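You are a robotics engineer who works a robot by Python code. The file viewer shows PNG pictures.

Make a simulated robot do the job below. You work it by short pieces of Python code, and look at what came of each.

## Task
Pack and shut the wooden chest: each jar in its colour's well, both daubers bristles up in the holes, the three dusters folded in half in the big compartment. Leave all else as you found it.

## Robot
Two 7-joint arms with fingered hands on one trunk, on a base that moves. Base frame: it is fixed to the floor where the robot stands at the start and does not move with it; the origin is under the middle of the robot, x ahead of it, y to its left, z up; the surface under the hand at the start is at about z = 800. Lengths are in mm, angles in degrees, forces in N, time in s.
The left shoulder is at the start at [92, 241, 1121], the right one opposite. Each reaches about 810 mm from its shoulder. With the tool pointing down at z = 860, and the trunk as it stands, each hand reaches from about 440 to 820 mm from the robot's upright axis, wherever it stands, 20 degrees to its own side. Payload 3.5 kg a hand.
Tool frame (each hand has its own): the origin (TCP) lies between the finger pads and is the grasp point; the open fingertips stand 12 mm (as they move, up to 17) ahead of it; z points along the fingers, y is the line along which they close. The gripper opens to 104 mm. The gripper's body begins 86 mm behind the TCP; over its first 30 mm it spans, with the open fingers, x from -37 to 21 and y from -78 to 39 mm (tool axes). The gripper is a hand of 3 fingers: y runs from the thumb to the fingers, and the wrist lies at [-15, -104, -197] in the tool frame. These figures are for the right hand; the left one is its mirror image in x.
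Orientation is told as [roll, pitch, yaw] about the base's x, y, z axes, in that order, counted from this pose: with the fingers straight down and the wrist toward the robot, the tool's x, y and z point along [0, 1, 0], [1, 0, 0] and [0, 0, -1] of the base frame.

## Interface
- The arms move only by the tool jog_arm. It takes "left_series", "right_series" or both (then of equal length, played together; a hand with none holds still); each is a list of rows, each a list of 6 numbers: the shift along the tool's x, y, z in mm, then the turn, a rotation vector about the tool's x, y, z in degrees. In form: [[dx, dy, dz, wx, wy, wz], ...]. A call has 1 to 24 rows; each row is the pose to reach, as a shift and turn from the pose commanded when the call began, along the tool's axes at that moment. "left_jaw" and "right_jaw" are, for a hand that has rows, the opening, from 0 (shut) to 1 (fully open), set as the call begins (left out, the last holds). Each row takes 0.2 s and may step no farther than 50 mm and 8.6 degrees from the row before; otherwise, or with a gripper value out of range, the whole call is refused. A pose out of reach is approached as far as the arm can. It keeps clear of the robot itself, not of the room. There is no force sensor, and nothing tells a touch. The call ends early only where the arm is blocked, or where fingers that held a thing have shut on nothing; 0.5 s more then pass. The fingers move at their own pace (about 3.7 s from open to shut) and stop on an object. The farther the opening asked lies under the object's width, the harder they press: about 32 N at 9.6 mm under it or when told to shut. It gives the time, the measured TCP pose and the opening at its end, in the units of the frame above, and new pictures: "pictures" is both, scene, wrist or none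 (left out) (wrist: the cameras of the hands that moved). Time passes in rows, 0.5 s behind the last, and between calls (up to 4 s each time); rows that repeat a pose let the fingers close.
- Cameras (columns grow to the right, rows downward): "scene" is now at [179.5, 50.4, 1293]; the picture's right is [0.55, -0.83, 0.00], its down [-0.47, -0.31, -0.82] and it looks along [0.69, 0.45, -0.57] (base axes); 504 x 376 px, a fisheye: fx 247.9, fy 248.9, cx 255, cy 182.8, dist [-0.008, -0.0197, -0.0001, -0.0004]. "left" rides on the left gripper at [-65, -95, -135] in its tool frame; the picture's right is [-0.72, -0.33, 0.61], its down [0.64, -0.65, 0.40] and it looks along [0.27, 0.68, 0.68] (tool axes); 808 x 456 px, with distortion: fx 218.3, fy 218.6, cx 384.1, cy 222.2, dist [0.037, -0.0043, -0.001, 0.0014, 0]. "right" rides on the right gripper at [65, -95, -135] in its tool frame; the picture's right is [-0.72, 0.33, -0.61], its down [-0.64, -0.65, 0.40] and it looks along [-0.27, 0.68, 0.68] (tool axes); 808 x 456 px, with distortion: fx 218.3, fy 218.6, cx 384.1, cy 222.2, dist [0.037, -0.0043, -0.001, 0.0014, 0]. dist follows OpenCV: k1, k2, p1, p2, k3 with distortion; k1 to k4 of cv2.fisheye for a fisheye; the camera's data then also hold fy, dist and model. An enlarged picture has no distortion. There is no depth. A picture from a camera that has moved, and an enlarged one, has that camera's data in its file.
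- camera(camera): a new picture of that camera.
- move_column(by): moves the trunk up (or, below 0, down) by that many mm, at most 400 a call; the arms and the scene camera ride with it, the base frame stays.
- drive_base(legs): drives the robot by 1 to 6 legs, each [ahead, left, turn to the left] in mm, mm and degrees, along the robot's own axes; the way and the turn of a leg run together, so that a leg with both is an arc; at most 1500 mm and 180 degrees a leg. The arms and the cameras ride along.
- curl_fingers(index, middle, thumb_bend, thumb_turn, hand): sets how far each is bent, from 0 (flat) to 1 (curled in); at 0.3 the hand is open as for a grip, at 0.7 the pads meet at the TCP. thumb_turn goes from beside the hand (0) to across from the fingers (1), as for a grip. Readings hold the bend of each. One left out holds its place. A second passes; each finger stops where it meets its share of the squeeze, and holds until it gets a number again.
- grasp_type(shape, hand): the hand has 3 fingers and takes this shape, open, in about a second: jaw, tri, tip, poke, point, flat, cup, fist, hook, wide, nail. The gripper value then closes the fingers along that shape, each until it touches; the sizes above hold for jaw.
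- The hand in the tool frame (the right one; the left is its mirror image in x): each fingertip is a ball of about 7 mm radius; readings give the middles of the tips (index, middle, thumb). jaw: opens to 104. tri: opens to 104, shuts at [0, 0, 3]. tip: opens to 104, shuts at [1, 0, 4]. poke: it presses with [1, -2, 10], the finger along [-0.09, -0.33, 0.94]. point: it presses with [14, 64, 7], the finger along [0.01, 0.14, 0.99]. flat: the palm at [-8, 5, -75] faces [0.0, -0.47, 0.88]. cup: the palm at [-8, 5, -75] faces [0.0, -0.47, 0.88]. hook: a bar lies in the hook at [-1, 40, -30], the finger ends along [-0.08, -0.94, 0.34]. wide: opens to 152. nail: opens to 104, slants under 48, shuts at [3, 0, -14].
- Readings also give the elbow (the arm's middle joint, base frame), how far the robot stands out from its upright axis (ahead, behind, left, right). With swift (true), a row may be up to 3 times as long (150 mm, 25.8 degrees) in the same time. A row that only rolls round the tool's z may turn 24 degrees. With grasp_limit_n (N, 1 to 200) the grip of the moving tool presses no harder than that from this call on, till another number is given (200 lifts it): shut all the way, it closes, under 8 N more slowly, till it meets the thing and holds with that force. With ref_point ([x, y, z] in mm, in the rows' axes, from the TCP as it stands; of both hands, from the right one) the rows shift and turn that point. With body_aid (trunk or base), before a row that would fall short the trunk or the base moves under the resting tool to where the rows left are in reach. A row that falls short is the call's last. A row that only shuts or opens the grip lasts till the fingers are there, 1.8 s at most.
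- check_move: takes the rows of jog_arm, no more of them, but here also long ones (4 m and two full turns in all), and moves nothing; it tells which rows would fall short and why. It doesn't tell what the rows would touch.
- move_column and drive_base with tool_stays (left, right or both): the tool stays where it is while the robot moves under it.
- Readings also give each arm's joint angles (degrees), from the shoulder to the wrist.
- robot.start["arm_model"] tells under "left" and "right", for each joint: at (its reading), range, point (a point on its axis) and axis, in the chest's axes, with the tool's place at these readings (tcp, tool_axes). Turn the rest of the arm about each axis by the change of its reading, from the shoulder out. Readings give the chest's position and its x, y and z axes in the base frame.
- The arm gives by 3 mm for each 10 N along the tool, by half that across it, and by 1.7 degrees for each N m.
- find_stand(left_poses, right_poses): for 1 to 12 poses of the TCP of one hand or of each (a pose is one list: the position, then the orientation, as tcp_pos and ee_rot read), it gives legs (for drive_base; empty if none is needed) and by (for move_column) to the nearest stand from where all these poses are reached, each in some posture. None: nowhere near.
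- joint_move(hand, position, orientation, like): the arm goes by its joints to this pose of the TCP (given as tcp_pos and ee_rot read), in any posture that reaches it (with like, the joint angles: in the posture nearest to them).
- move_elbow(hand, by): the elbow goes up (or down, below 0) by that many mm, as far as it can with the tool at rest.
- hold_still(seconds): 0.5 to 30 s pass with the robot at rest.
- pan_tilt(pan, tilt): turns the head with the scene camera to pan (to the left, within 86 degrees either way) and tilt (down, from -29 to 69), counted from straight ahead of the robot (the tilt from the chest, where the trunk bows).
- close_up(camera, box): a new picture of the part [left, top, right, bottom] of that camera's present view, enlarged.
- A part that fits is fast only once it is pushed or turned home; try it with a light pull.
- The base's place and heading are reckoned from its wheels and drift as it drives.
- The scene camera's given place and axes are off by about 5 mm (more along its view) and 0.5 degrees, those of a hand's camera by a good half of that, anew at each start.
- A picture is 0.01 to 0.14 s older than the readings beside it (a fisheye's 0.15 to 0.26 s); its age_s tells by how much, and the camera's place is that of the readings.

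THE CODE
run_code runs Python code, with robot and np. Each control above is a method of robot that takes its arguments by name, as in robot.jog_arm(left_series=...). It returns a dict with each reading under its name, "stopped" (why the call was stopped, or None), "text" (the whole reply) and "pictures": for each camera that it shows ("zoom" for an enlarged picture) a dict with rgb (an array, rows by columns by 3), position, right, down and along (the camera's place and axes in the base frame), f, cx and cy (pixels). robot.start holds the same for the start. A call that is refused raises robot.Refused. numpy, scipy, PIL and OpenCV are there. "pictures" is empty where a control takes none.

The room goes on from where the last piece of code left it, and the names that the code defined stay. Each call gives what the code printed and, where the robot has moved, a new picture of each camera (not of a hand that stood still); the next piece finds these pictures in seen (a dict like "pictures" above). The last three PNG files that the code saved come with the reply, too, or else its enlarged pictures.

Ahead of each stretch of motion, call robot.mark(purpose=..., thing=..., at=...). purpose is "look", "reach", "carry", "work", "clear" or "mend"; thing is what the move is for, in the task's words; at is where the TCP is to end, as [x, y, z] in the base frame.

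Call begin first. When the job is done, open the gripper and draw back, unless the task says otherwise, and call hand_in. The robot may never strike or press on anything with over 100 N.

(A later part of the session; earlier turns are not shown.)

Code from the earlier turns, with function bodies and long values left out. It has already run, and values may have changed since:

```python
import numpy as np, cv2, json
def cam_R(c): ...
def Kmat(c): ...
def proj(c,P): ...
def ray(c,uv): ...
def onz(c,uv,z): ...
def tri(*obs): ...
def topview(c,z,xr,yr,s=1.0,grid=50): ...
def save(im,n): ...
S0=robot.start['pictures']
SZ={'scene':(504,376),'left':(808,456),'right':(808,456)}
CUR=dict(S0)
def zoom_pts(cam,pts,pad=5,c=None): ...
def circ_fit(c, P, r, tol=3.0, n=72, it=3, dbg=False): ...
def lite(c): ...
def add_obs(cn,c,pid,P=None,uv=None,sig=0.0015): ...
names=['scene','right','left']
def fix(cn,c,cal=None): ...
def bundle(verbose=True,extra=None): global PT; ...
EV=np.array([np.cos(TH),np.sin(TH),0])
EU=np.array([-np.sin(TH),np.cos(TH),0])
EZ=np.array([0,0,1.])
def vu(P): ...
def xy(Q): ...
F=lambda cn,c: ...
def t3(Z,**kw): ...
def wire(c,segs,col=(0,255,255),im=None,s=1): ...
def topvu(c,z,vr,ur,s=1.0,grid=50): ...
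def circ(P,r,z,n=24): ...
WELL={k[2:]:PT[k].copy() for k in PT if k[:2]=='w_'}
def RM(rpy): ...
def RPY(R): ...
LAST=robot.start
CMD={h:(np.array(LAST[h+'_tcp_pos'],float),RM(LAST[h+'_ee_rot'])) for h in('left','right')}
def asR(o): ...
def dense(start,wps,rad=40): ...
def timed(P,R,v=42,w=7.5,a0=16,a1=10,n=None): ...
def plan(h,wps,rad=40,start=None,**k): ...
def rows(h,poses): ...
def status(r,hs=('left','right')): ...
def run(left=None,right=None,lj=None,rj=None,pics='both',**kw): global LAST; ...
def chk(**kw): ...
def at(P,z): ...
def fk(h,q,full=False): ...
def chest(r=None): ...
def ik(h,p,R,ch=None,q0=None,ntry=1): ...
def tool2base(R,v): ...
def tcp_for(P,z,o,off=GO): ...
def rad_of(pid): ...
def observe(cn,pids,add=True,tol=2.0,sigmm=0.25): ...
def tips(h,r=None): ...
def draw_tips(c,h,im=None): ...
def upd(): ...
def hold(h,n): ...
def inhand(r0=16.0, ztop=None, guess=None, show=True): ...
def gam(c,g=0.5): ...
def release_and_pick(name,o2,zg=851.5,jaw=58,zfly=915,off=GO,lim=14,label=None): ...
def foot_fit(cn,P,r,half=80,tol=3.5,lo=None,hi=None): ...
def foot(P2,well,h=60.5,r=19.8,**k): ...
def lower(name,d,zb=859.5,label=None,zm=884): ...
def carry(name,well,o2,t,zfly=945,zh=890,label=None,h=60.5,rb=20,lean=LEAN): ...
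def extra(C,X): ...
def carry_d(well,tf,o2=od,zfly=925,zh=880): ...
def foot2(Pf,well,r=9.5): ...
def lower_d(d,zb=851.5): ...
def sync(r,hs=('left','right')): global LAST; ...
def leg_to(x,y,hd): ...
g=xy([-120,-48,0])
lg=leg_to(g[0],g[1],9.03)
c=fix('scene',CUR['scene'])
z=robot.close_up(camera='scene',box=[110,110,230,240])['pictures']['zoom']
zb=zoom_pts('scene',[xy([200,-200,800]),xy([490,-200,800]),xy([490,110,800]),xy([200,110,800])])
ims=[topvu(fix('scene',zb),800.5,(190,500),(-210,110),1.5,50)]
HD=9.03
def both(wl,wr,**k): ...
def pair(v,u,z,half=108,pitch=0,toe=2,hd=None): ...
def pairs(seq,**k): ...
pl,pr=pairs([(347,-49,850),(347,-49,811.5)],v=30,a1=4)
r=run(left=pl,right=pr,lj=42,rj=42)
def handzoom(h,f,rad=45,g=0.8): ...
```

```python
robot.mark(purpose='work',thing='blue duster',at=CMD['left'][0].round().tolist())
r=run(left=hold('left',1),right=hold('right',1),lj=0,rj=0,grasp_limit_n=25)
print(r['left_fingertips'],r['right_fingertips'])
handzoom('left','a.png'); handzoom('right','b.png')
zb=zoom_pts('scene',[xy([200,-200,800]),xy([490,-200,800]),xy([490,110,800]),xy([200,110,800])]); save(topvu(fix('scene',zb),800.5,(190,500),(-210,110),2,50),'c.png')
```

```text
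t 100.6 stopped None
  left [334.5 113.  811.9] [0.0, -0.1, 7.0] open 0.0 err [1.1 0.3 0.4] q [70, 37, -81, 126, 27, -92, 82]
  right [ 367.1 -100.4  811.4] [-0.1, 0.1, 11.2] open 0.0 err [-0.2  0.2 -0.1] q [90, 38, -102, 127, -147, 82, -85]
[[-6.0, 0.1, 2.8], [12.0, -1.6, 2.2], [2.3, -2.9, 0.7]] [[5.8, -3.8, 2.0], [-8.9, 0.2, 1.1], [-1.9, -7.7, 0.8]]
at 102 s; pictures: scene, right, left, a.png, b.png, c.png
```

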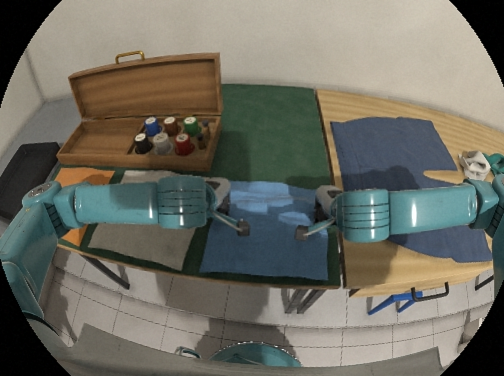

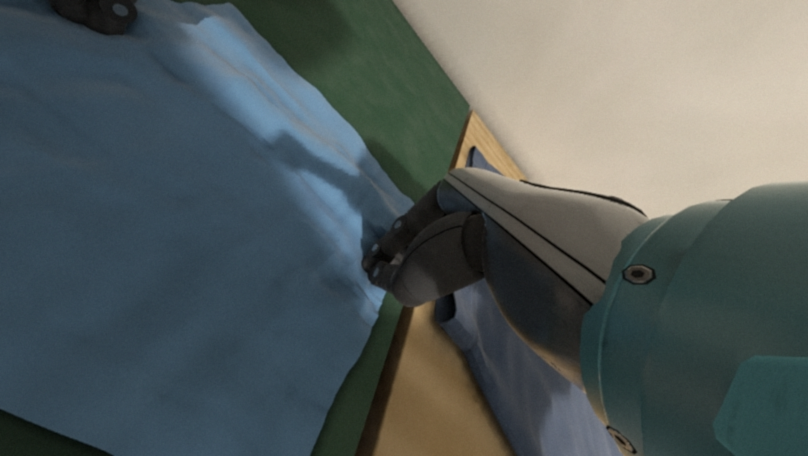

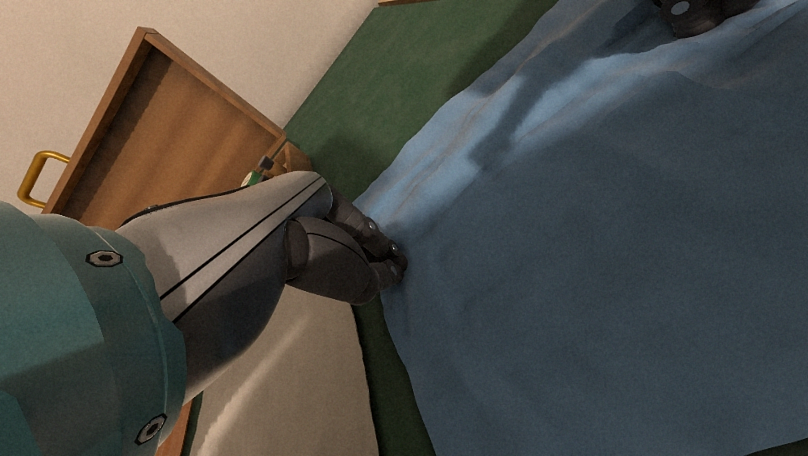

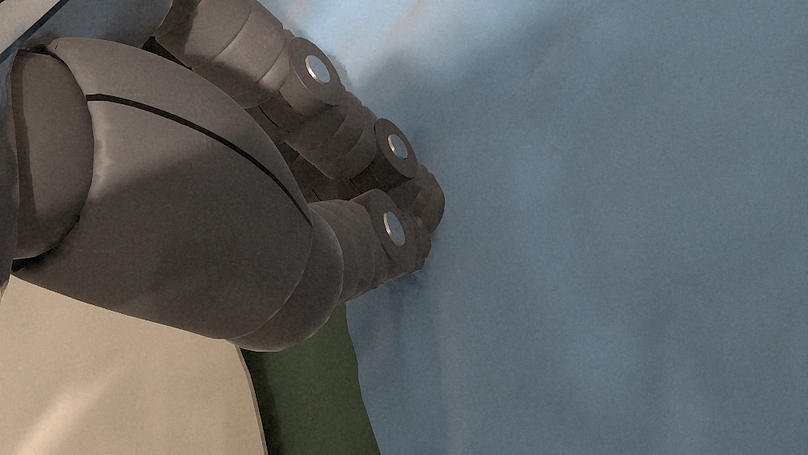

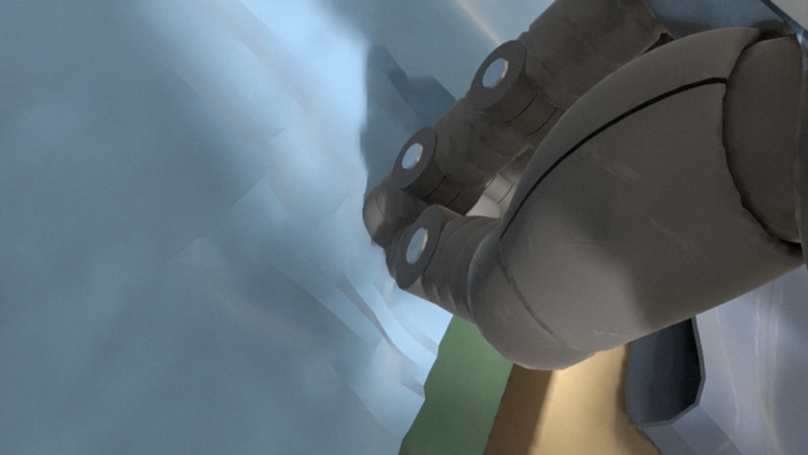

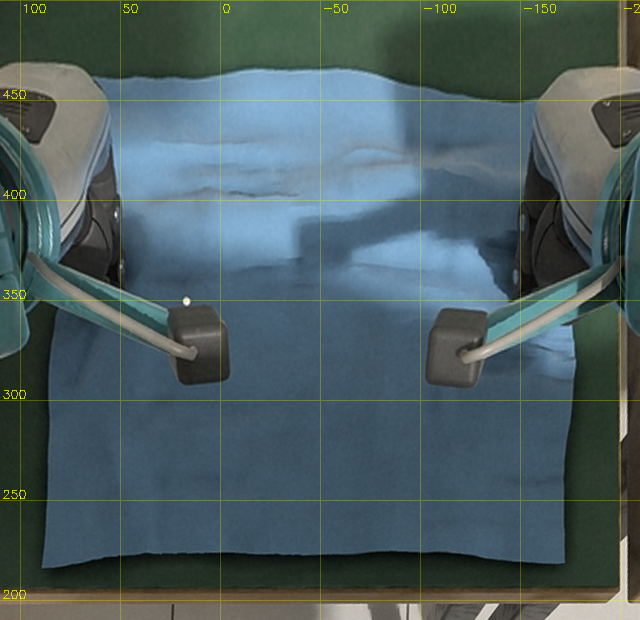

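```python
pl,pr=pairs([(347,-49,836)],v=10,a0=5,a1=5)
robot.mark(purpose='work',thing='blue duster',at=pl[-1][0].round().tolist())
r=run(left=pl,right=pr)
print(r['left_fingertips'],r['right_fingertips'])
handzoom('left','a.png',70); handzoom('right','b.png',70)
zb=zoom_pts('scene',[xy([200,-200,800]),xy([490,-200,800]),xy([490,110,800]),xy([200,110,800])]); save(topvu(fix('scene',zb),800.5,(190,500),(-210,110),2,50),'c.png')
```

```text
t 103.3 stopped None
  left [334.1 113.1 835.8] [0.0, -0.1, 6.9] open 0.0 err [ 0.7  0.4 -0.2] q [72, 37, -79, 128, 30, -94, 81]
  right [ 367.  -100.1  836.1] [0.0, 0.1, 11.2] open 0.4 err [-0.3  0.5  0.1] q [92, 39, -100, 129, -143, 84, -86]
[[-6.9, 2.5, 4.1], [12.1, 2.8, 3.8], [0.6, -5.4, 0.7]] [[6.9, 1.3, 2.7], [-10.1, 1.5, 4.4], [-2.1, -7.7, 1.0]]
at 103 s; pictures: scene, right, left, a.png, b.png, c.png
```

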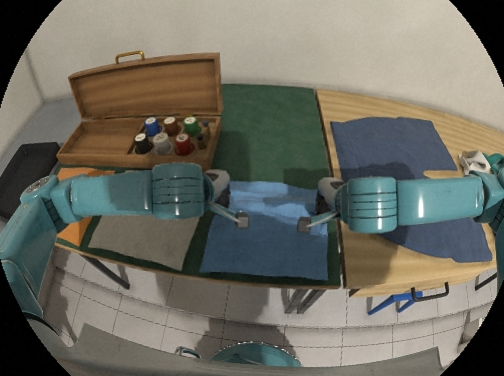

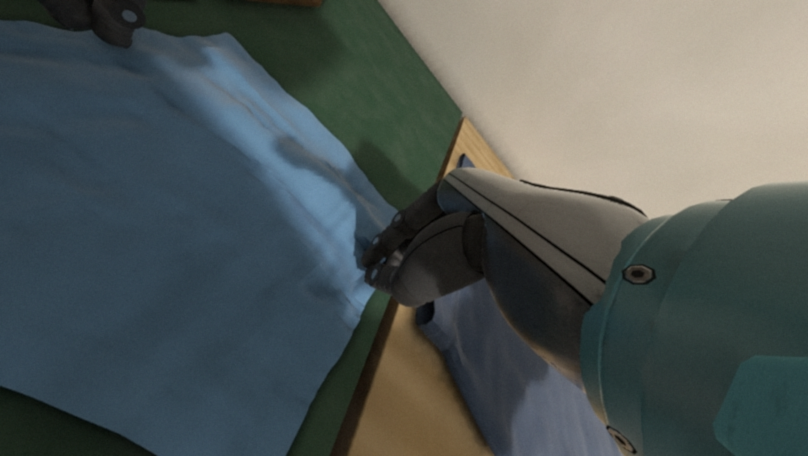

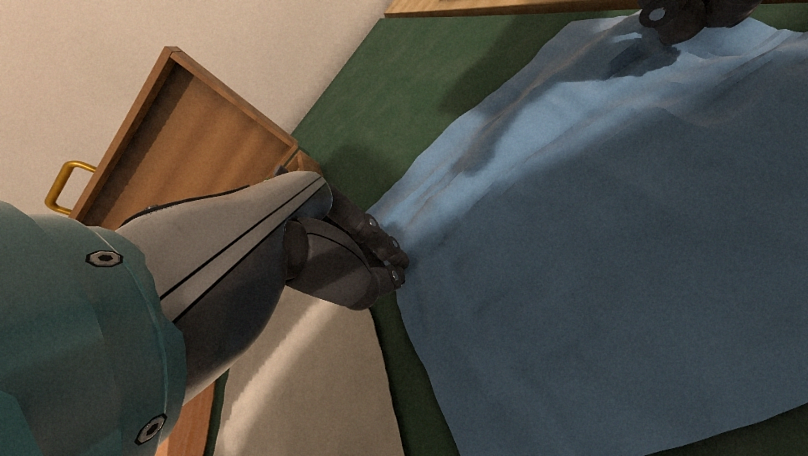

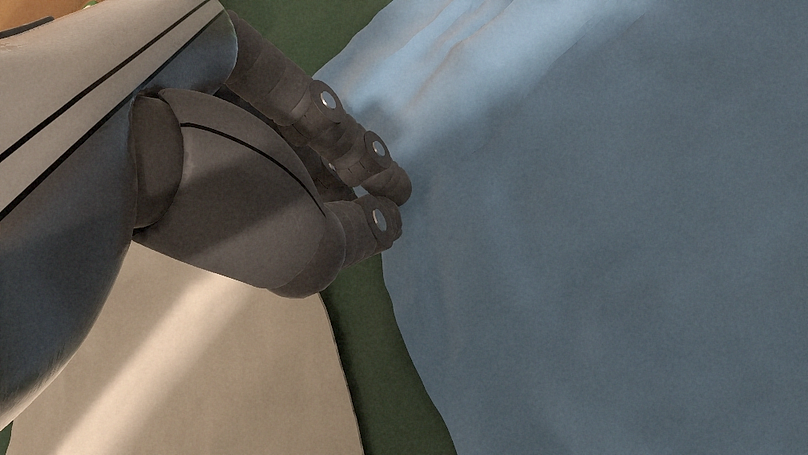

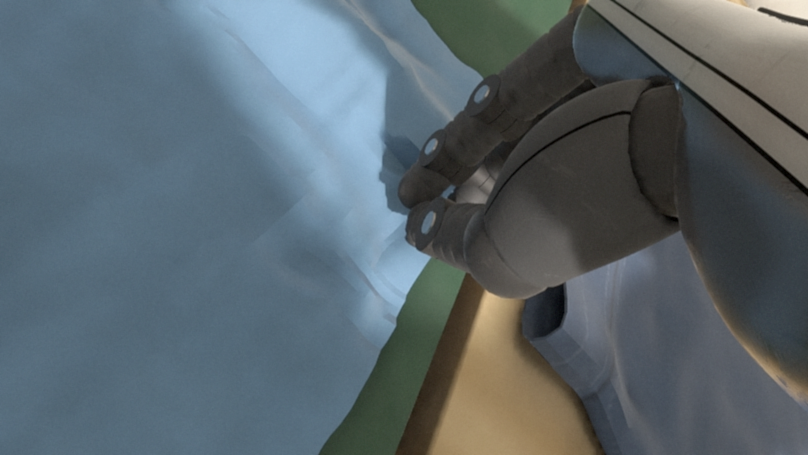

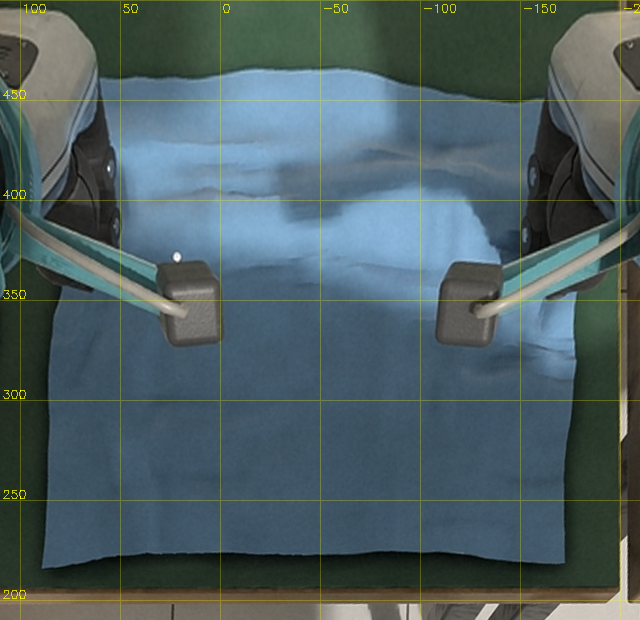

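```python
za=zoom_pts('left',[xy([300,-190,800]),xy([470,-190,800]),xy([470,-40,800]),xy([300,-100,850])],c=fix('left',CUR['left'])); save(gam(za,0.8)['rgb'],'a.png')
zb_=zoom_pts('right',[xy([300,90,800]),xy([470,90,800]),xy([470,-40,800]),xy([300,0,850])],c=fix('right',CUR['right'])); save(gam(zb_,0.8)['rgb'],'b.png')
ims=[topvu(fix(cn,CUR[cn]),801,(190,500),(-210,110),2,50) for cn in('left','right')]
save(np.hstack(ims),'c.png')
```

```text
at 103 s; pictures: a.png, b.png, c.png
```

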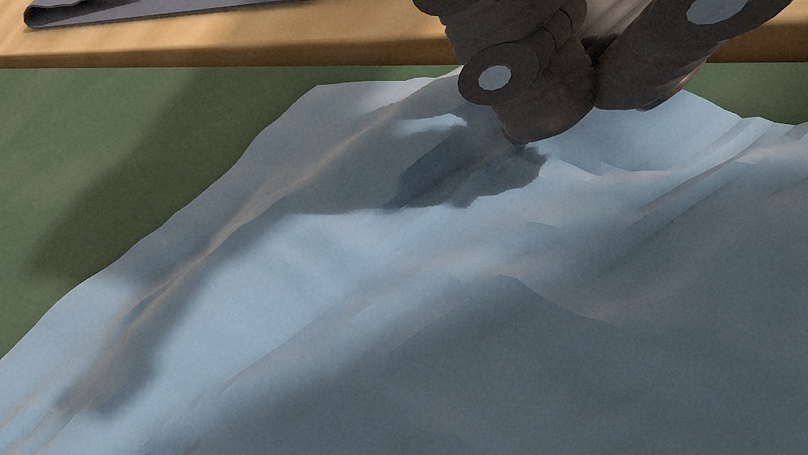

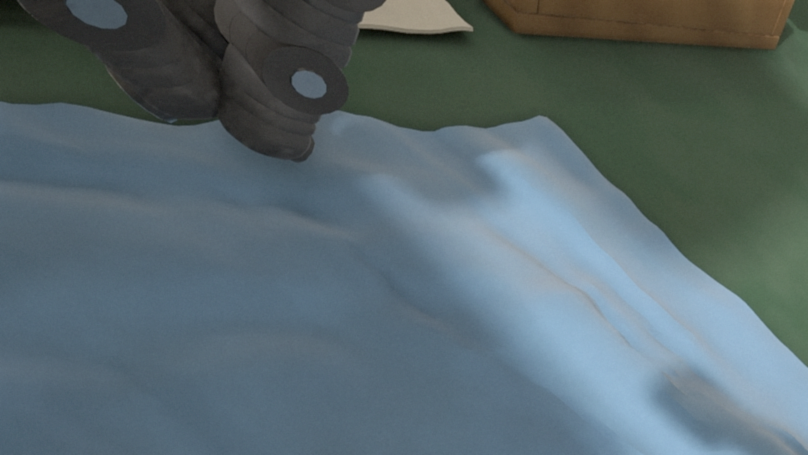

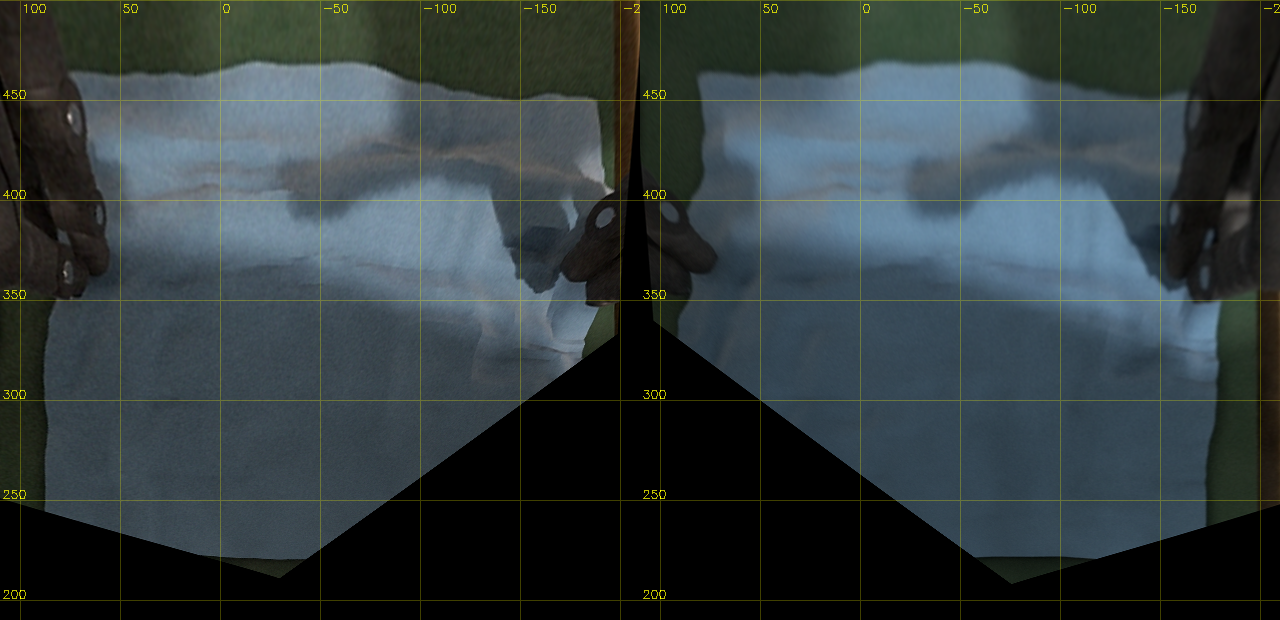

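```python
oL=[0,-2,HD-2]; oR=[0,-2,HD+2]
pl,pr=both([(xy([341,57,807.5]),oL)],[(xy([336,-153,807.5]),oR)],v=8,a0=4,a1=2)
robot.mark(purpose='mend',thing='blue duster',at=pl[-1][0].round().tolist())
r=run(left=hold('left',1),right=hold('right',1),lj=68,rj=68,pics=None)
r=run(left=pl,right=pr)
print(r['left_fingertips'],r['right_fingertips'])
def cross(P=None):
    for h,cn,f in(('right','left','a.png'),('left','right','b.png')):
        P=np.array(LAST[h+'_tcp_pos']); z=zoom_pts(cn,[a for a,b in circ(P,65,800)]+[a for a,b in circ(P,40,P[2]+15)],c=fix(cn,CUR[cn])); save(gam(z,0.8)['rgb'],f)
cross()
```

```text
t 104.5 stopped None
  left [334.  113.1 835.6] [0.0, -0.1, 6.9] open 67.5 err [ 0.6  0.4 -0.4] q [72, 37, -79, 128, 30, -94, 81]
  right [ 367.  -100.2  835.9] [0.0, 0.1, 11.2] open 69.0 err [-0.3  0.4 -0.1] q [92, 39, -100, 129, -143, 84, -86]
t 106.4 stopped None
  left [329.2 109.6 813.1] [-0.3, -1.6, 6.9] open 68.6 err [ 1.4 -0.2  5.6] q [70, 37, -82, 128, 25, -92, 83]
  right [356.3 -97.6 812.9] [0.1, -1.5, 11.2] open 67.6 err [0.5 0.8 5.4] q [89, 38, -102, 130, -150, 84, -83]
[[-6.1, 40.8, 3.3], [11.4, 41.2, 4.8], [1.2, -41.3, 2.8]] [[5.7, 41.1, 4.4], [-11.7, 40.7, 4.4], [-0.2, -41.4, 3.4]]
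at 106 s; pictures: scene, right, left, a.png, b.png
```

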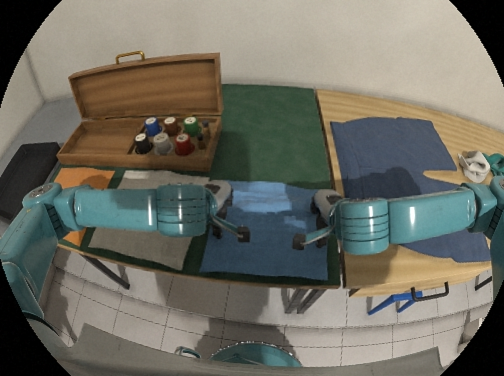

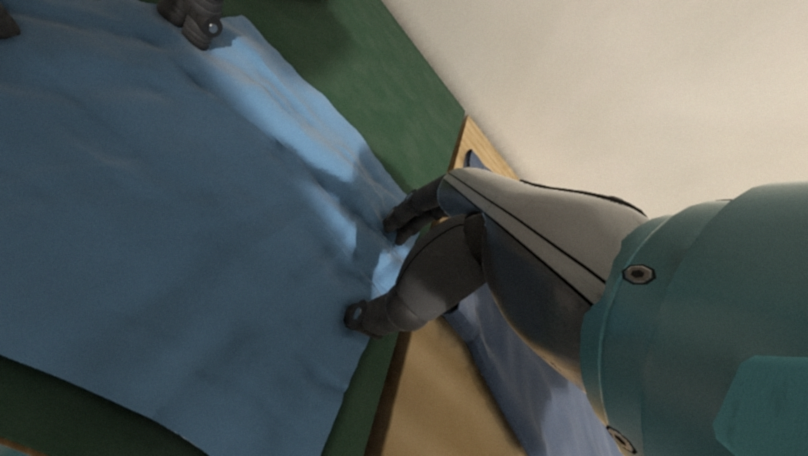

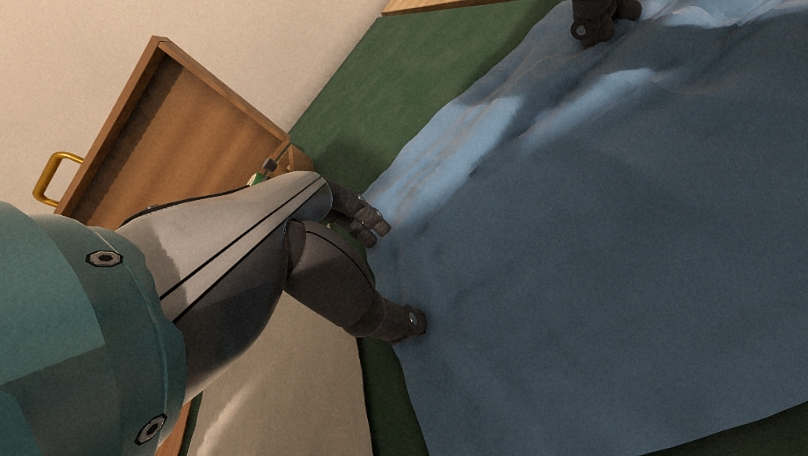

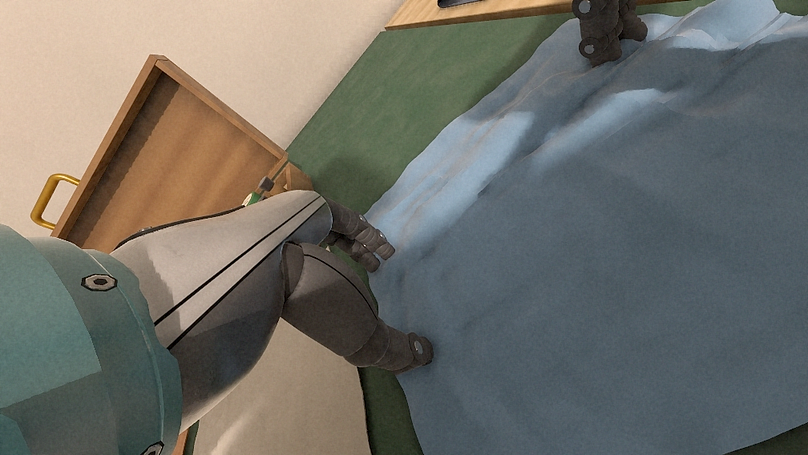

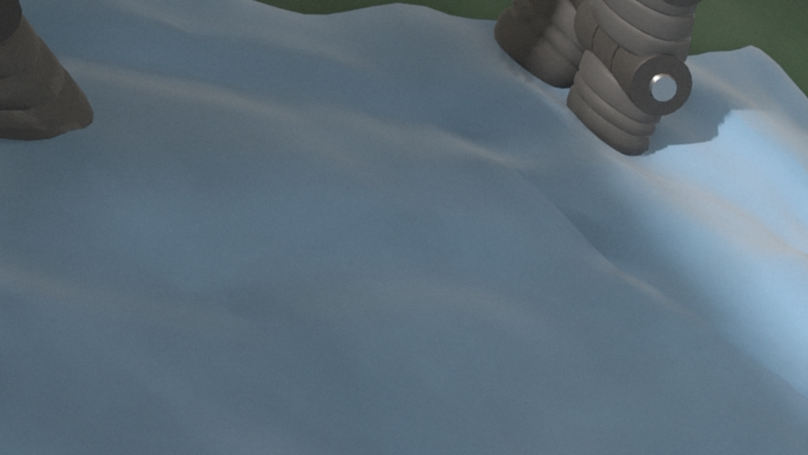

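```python
robot.mark(purpose='work',thing='blue duster',at=CMD['left'][0].round().tolist())
r=run(left=hold('left',1),right=hold('right',1),lj=24,rj=24,grasp_limit_n=200)
print(r['left_fingertips'],r['right_fingertips'])
def cross():
    for h,cn,f in(('right','left','a.png'),('left','right','b.png')):
        P=np.array(LAST[h+'_tcp_pos']); c=fix(cn,CUR[cn]); uv=proj(c,P+[0,0,-12])[0]
        z=robot.close_up(camera=cn,box=[int(max(0,uv[0]-130)),int(max(0,uv[1]-75)),int(min(808,uv[0]+130)),int(max(0,uv[1]-75)+150)])['pictures']['zoom']; save(gam(z,0.8)['rgb'],f)
def top(vr,ur,f='c.png',z=801,s=2):
    zb=zoom_pts('scene',[xy([a,b,800]) for a in vr for b in ur],pad=2); save(topvu(fix('scene',zb),z,vr,ur,s,50),f)
cross(); top((190,500),(-210,110))
```

```text
t 108.1 stopped None
  left [329.1 109.4 810.7] [-0.3, -2.3, 6.9] open 11.8 err [ 1.3 -0.4  3.2] q [70, 37, -83, 128, 23, -92, 84]
  right [356.5 -97.7 811.4] [0.1, -2.1, 11.2] open 14.2 err [0.7 0.7 3.9] q [88, 38, -103, 130, -151, 85, -82]
[[-5.9, 5.7, 2.1], [10.0, 8.2, 2.7], [-1.1, -8.2, 0.0]] [[4.0, 4.3, 0.2], [-11.5, 4.5, 0.8], [0.1, -12.0, 0.1]]
at 108 s; pictures: scene, right, left, a.png, b.png, c.png
```

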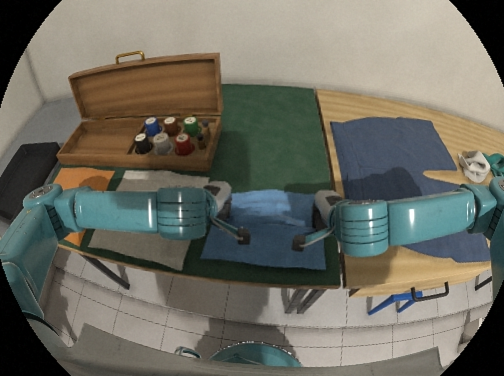

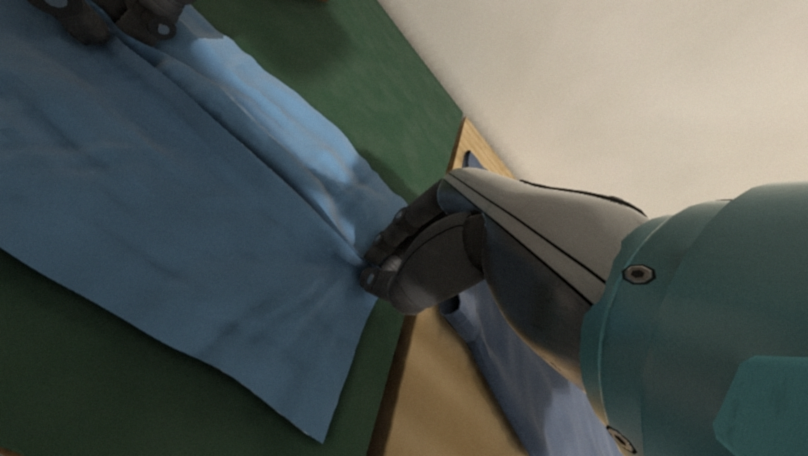

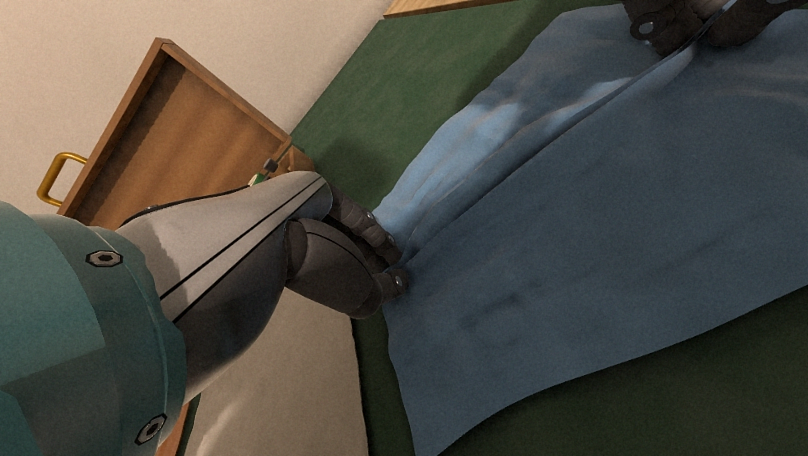

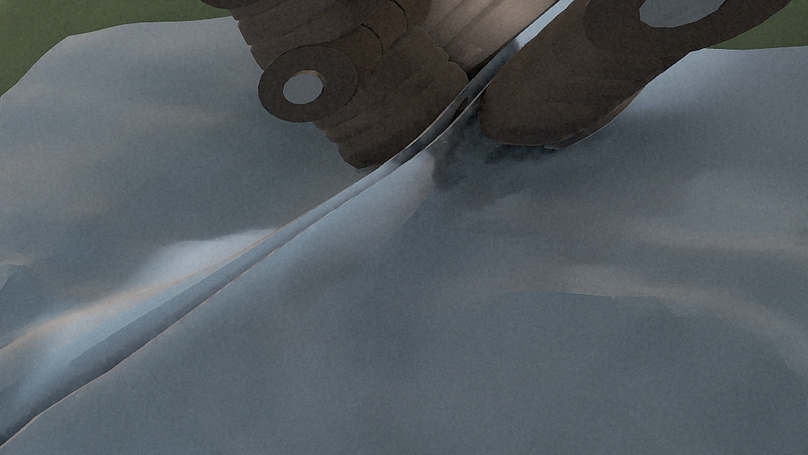

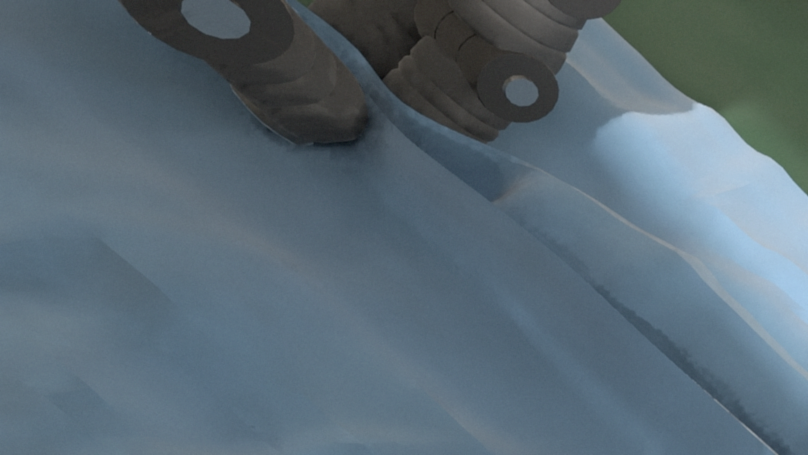

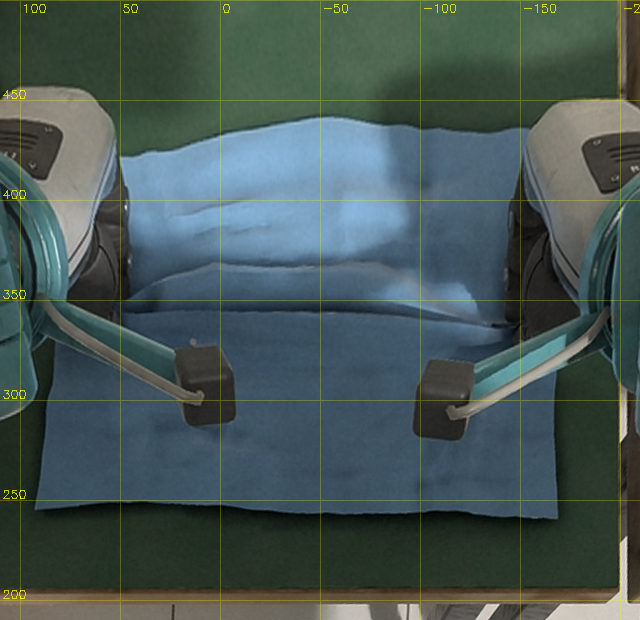

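```python
r=run(left=hold('left',1),right=hold('right',1),lj=0,rj=0,pics=None)
print(r['left_fingertips'],r['right_fingertips'])
pl,pr=both([(xy([340,58,860]),oL)],[(xy([338,-155,860]),oR)],v=16,a0=5,a1=6)
robot.mark(purpose='work',thing='blue duster',at=pl[-1][0].round().tolist())
r=run(left=pl,right=pr)
print(r['left_fingertips'],r['right_fingertips'])
cross(); top((190,500),(-210,110))
```

```text
t 109.3 stopped None
  left [329.6 109.8 811.4] [-0.3, -2.4, 7.0] open 1.7 err [ 1.8 -0.   3.9] q [70, 37, -83, 128, 23, -92, 84]
  right [357.6 -97.8 812.8] [0.1, -2.4, 11.1] open 0.0 err [1.8 0.6 5.3] q [88, 38, -103, 130, -151, 85, -82]
[[-5.3, 5.6, 3.1], [13.9, 2.4, 1.7], [-0.7, -9.5, 0.8]] [[5.1, 0.9, 3.5], [-11.0, 0.1, 3.5], [0.5, -13.2, 1.5]]
t 111.2 stopped None
  left [327.7 110.2 860.1] [-0.2, -2.0, 7.0] open 0.0 err [ 1.  -0.4  0.1] q [75, 37, -78, 132, 32, -98, 83]
  right [358.  -99.8 860.8] [0.0, -1.9, 11.2] open 0.0 err [-0.1  0.2  0.8] q [94, 39, -98, 134, -142, 88, -84]
[[-7.6, 3.5, 4.5], [11.5, -0.5, 3.8], [-1.0, -10.3, 2.6]] [[5.4, 0.9, 4.6], [-10.8, -0.9, 4.5], [0.5, -13.2, 1.5]]
at 111 s; pictures: scene, right, left, a.png, b.png, c.png
```

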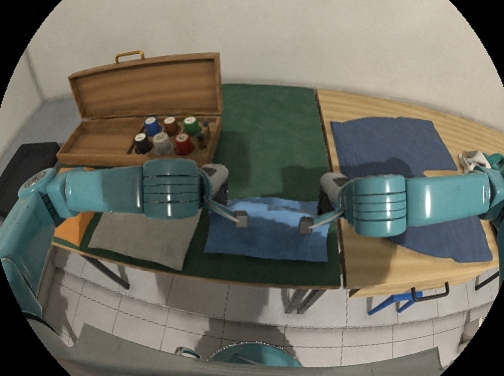

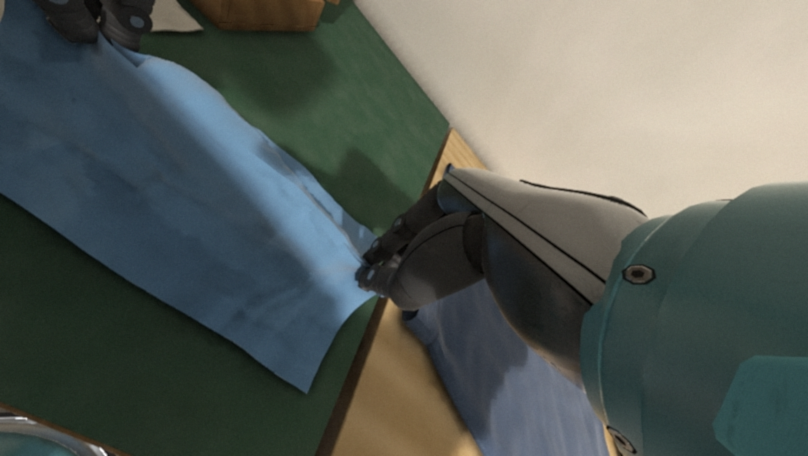

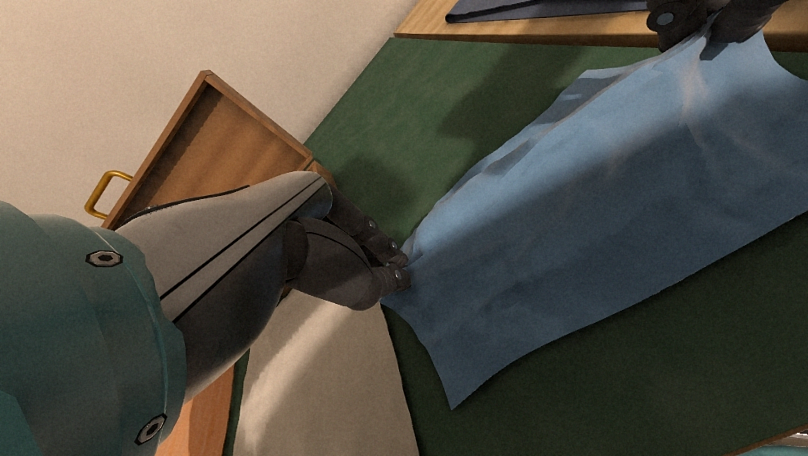

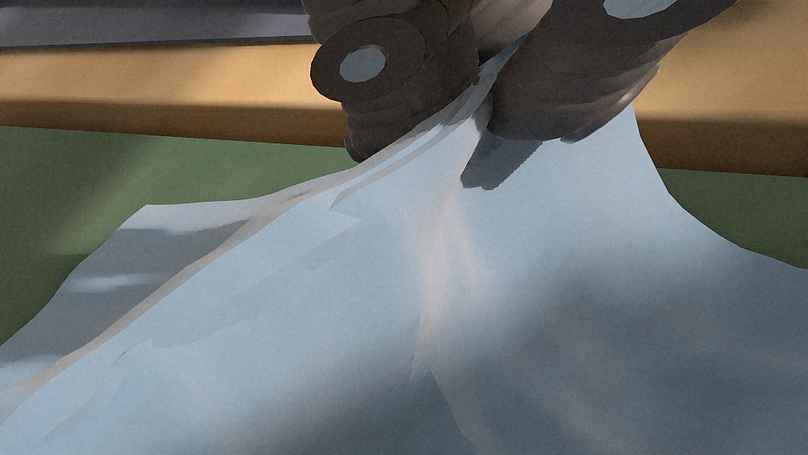

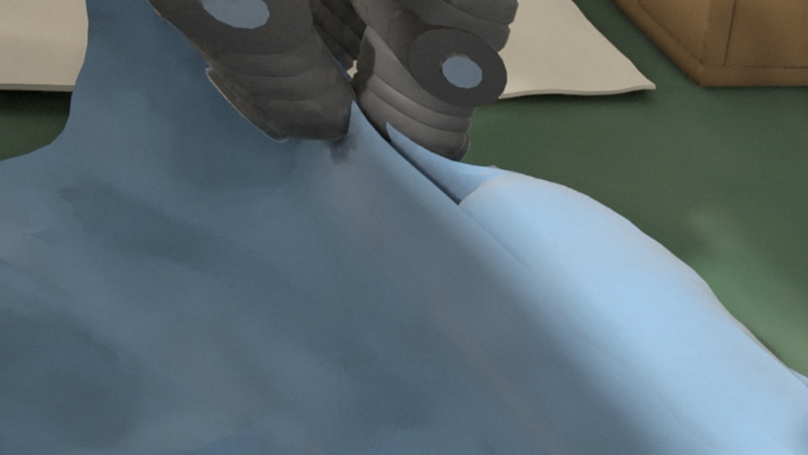

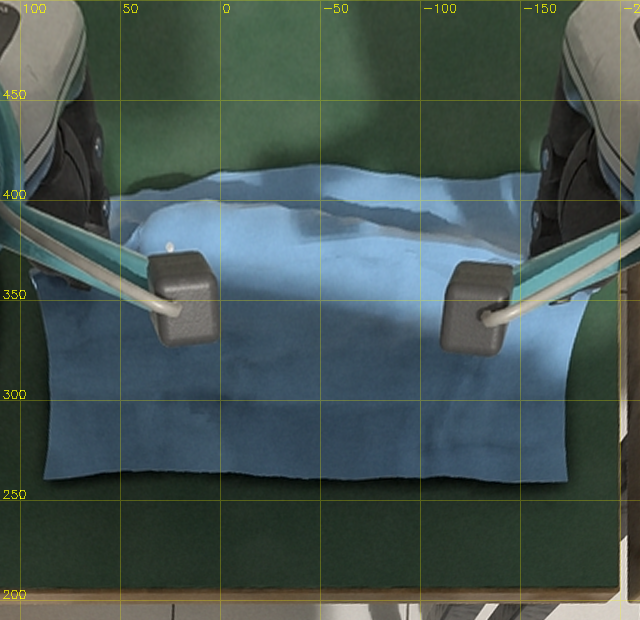

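```python
pl,pr=both([(xy([345,59,950]),oL)],[(xy([345,-156,950]),oR)],v=22,a0=7,a1=6)
robot.mark(purpose='work',thing='blue duster',at=pl[-1][0].round().tolist())
r=run(left=pl,right=pr)
print(r['left_fingertips'],r['right_fingertips'])
zb=zoom_pts('scene',[xy([a,b,c_]) for a in(300,380) for b in(-200,100) for c_ in(810,960)],pad=2); save(zb['rgb'],'c.png')
def rel(stand,v,u,z,yaw=0,pitch=0):
    sv,su,sh=stand; a=np.radians(sh); d=np.array([v-sv,u-su]); return [d[0]*np.cos(a)+d[1]*np.sin(a),-d[0]*np.sin(a)+d[1]*np.cos(a),z],[0,pitch,yaw-sh]
CH0=(np.array([74.7,2.5,1125.]),np.array(robot.start['chest axes']).T)
for st in[(-90,385,0),(-90,385,7),(-90,385,12),(-70,385,7),(-70,385,12)]:
    print(st)
    for nm,v,uc,z in[('place',625,528,825),('over',520,528,940),('orange',348,545,808),('orange up',348,545,950)]:
        s=''
        for h,sg in(('left',1),('right',-1)):
            p,o_=rel(st,v,uc+sg*106,z,-2*sg); q,e,m,j,el=ik(h,p,o_,ch=CH0); s+=f' {h} e{e:.0f} m{m:.0f} j{j} el{np.round(el)}'
        print('  ',nm,s)
```

```text
t 113.0 stopped None
  left [332.  111.8 950.6] [0.1, -2.0, 6.9] open 0.0 err [ 0.5 -0.6  0.6] q [88, 35, -71, 133, 49, -104, 83]
  right [365.2 -99.2 950.3] [0.0, -1.9, 11.2] open 0.0 err [-0.   0.7  0.3] q [105, 40, -89, 134, -124, 92, -89]
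[[-7.6, 3.5, 4.5], [11.5, -0.5, 3.8], [-1.0, -10.3, 2.6]] [[5.4, 0.9, 4.6], [-10.8, -0.9, 4.5], [1.4, -13.2, 2.1]]
(-90, 385, 0)
   place  left e0 m48 j1 el[346. 352. 992.] right e2 m3 j1 el[ 362. -106. 1070.]
   over  left e0 m34 j5 el[ 308.  448. 1057.] right e0 m29 j1 el[ 397. -239. 1133.]
   orange  left e0 m8 j3 el[ 189.  521. 1045.] right e0 m24 j1 el[ 396. -216. 1111.]
   orange up  left e0 m2 j3 el[ 202.  525. 1092.] right e0 m27 j1 el[ 377. -229. 1229.]
(-90, 385, 7)
   place  left e0 m37 j1 el[ 377.  290. 1023.] right e0 m27 j1 el[ 392. -228. 1064.]
   over  left e0 m35 j5 el[ 348.  396. 1058.] right e0 m35 j5 el[ 390. -299. 1147.]
   orange  left e0 m13 j3 el[ 232.  487. 1007.] right e0 m28 j3 el[ 397. -257. 1113.]
   orange up  left e0 m8 j3 el[ 260.  496. 1099.] right e0 m23 j3 el[ 366. -263. 1253.]
(-90, 385, 12)
   place  left e0 m24 j3 el[ 391.  223. 1062.] right e0 m35 j4 el[ 389. -285. 1071.]
   over  left e0 m46 j5 el[ 370.  368. 1109.] right e0 m35 j5 el[ 378. -339. 1158.]
   orange  left e0 m18 j3 el[264. 460. 995.] right e0 m23 j3 el[ 393. -288. 1109.]
   orange up  left e0 m13 j3 el[ 294.  470. 1106.] right e0 m18 j3 el[ 363. -294. 1249.]
(-70, 385, 7)
   place  left e0 m40 j1 el[ 366.  311. 1005.] right e0 m30 j1 el[ 393. -248. 1070.]
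   over  left e0 m34 j5 el[ 340.  411. 1061.] right e0 m35 j5 el[ 388. -303. 1160.]
   orange  left e0 m9 j3 el[ 219.  494. 1005.] right e0 m25 j3 el[ 397. -246. 1118.]
   orange up  left e0 m4 j3 el[ 248.  504. 1115.] right e0 m20 j3 el[ 366. -257. 1254.]
(-70, 385, 12)
   place  left e0 m33 j1 el[ 388.  270. 1053.] right e0 m35 j4 el[ 388. -299. 1079.]
   over  left e0 m44 j5 el[ 363.  382. 1103.] right e0 m35 j5 el[ 375. -341. 1171.]
   orange  left e0 m14 j3 el[249. 467. 988.] right e0 m20 j3 el[ 395. -276. 1114.]
   orange up  left e0 m9 j3 el[ 285.  479. 1113.] right e0 m15 j3 el[ 370. -290. 1236.]
at 113 s; pictures: scene, right, left, c.png
```

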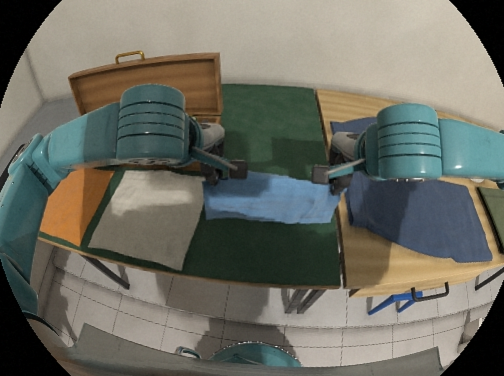

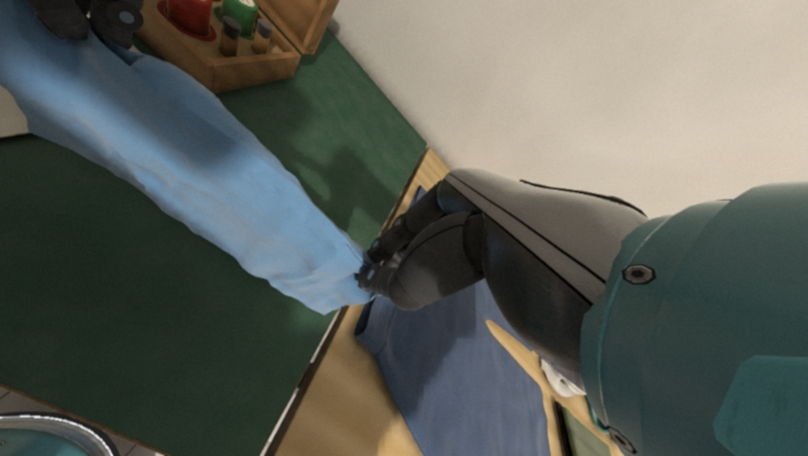

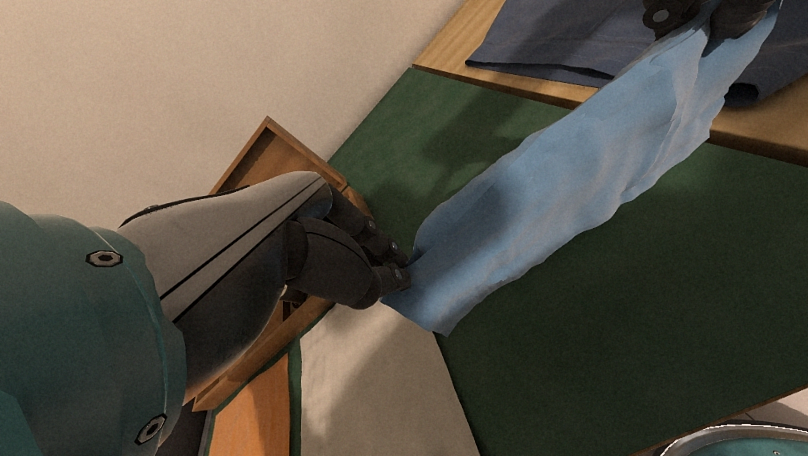

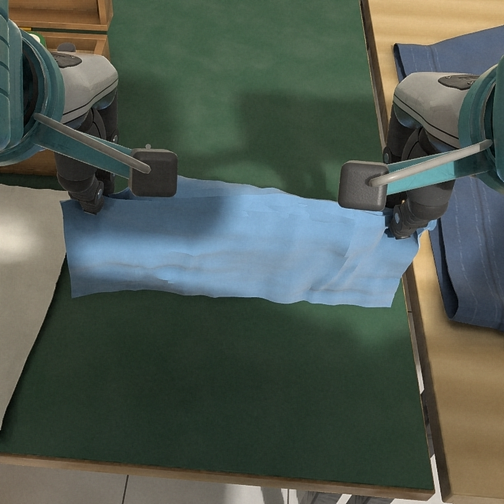

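```python
cz=fix('scene',zb); cl=fix('left',CUR['left']); cr=fix('right',CUR['right'])
for ob_ in[[(cz,(72,297)),(cl,(448,336)),(cr,(28,133))],[(cz,(392,306)),(cr,(330,315)),(cl,(710,137))]]:
    X,e=tri(*ob_); print(vu(X),e)
def drive_vu(v,u,hrel):
    g=xy([v,u,0]); lg=leg_to(g[0],g[1],HD+hrel); print('leg',lg)
    r=robot.drive_base(legs=[lg]); sync(r); status(r); b=r['robot x, y, heading']; print(b,vu([b[0],b[1],0]),r['stands out'])
    for h in('left','right'): CUR[h]=robot.camera(camera=h)['pictures'][h]
    return r
robot.mark(purpose='carry',thing='blue duster',at=xy([370,550,950]).round().tolist())
r=drive_vu(-85,380,8)
```

```text
[314.4  82.2 848.3] [1.3, 0.2, 1.2]
[ 333.  -175.9  841.1] [1.7, 3.0, 2.5]
leg [57.43168085615726, 422.4909354734171, 8.13]
t 116.3 stopped None
  left [267.7 586.5 950.5] [0.1, -2.0, 14.7] open 0.0 err [0. 0. 0.] q [88, 35, -71, 133, 49, -104, 83]
  right [329.  381.7 950.9] [0.0, -1.9, 18.9] open 0.0 err [0. 0. 0.] q [105, 40, -89, 134, -124, 92, -89]
[-142.9, 353.1, 16.6] [-85.7 371.2   0. ] [500.0, 240.0, 460.0, 470.0]
at 117 s; pictures: scene, right, left
```

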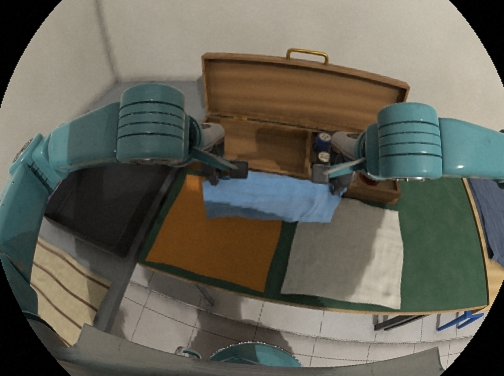

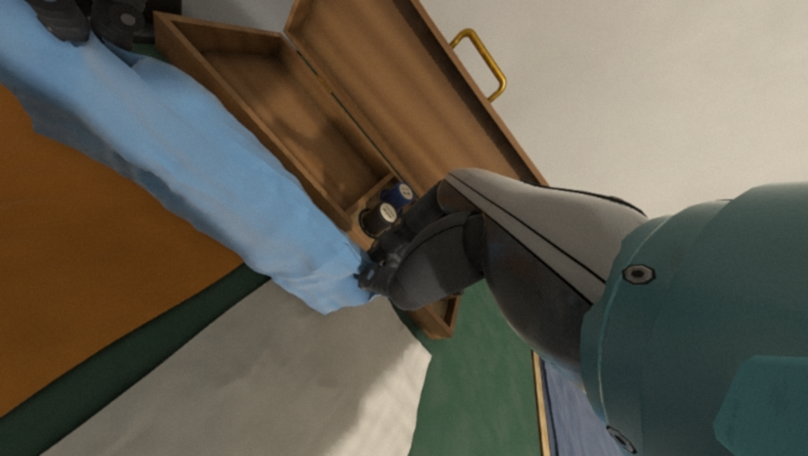

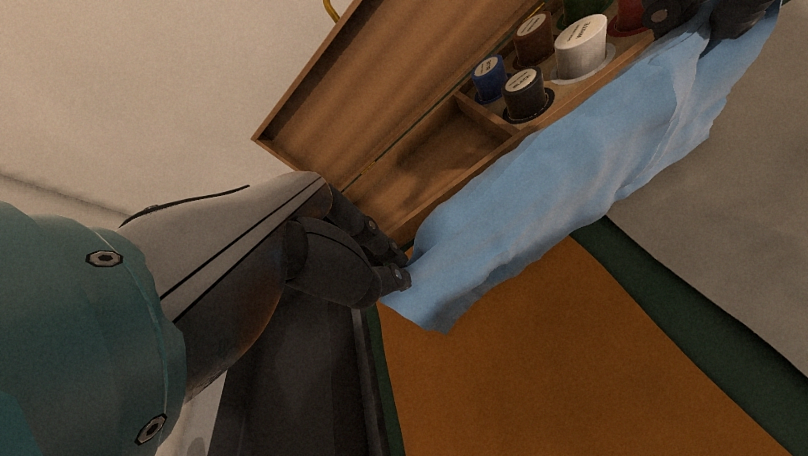

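```python
WV={k:vu(WELL[k]) for k in WELL}; print(WV)
dv=WV['blue'][0]-618.5; du=WV['blue'][1]-330.1; dz=WV['blue'][2]-830.3; print(dv,du,dz)
CV0,CV1,CU0,CU1,CZ=485.2+dv,673.3+dv,119+du,689+du,846+dz
DIV=(365+du,375+du)
def rect(v0,v1,u0,u1,z):
    Q=[xy([v0,u0,z]),xy([v1,u0,z]),xy([v1,u1,z]),xy([v0,u1,z])]; return [(Q[i],Q[(i+1)%4]) for i in range(4)]
def chest_segs(): return rect(CV0,CV1,CU0,CU1,CZ)+rect(CV0+10,CV1-10,DIV[1],CU1-10,CZ)+rect(CV0+10,CV1-10,DIV[1],CU1-10,CZ-37)
ORG=np.zeros(3)
def vu(P): P=np.array(P,float)-ORG; return np.stack([P@EV,P@EU,P[...,2]],-1)
def xy(Q): Q=np.array(Q,float); return Q[...,:1]*EV+Q[...,1:2]*EU+Q[...,2:3]*EZ+ORG
def topvu(c,z,vr,ur,s=1.0,grid=50):
    c2=dict(c); c2['position']=vu(c['position'])
    for k in ['right','down','along']: c2[k]=vu(np.array(c[k])+ORG)
    return topview(c2,z,vr,ur,s,grid)
ZZ={}
for cn,f in zip(names,'abc'):
    ZZ[cn]=fix(cn,zoom_pts(cn,[xy([a,b,850]) for a in(480,680) for b in((300,700) if cn!='left' else (250,600))],pad=2,c=fix(cn,CUR[cn])))
    save(wire(gam(ZZ[cn],0.8),chest_segs()),f+'.png')
```

```text
{'black': array([541.8, 331.2, 827.4]), 'blue': array([621.9, 331.4, 827.2]), 'brown': array([622.1, 265.5, 827.1]), 'green': array([622.1, 199.6, 827.3]), 'hb': array([612.2, 150.5, 827. ]), 'hf': array([552.2, 150.4, 827.1]), 'red': array([542.2, 199.3, 827.2]), 'white': array([541.9, 265.3, 827.4])}
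3.376202126705607 1.327825360434474 -3.107668457235036
at 117 s; pictures: a.png, b.png, c.png
```

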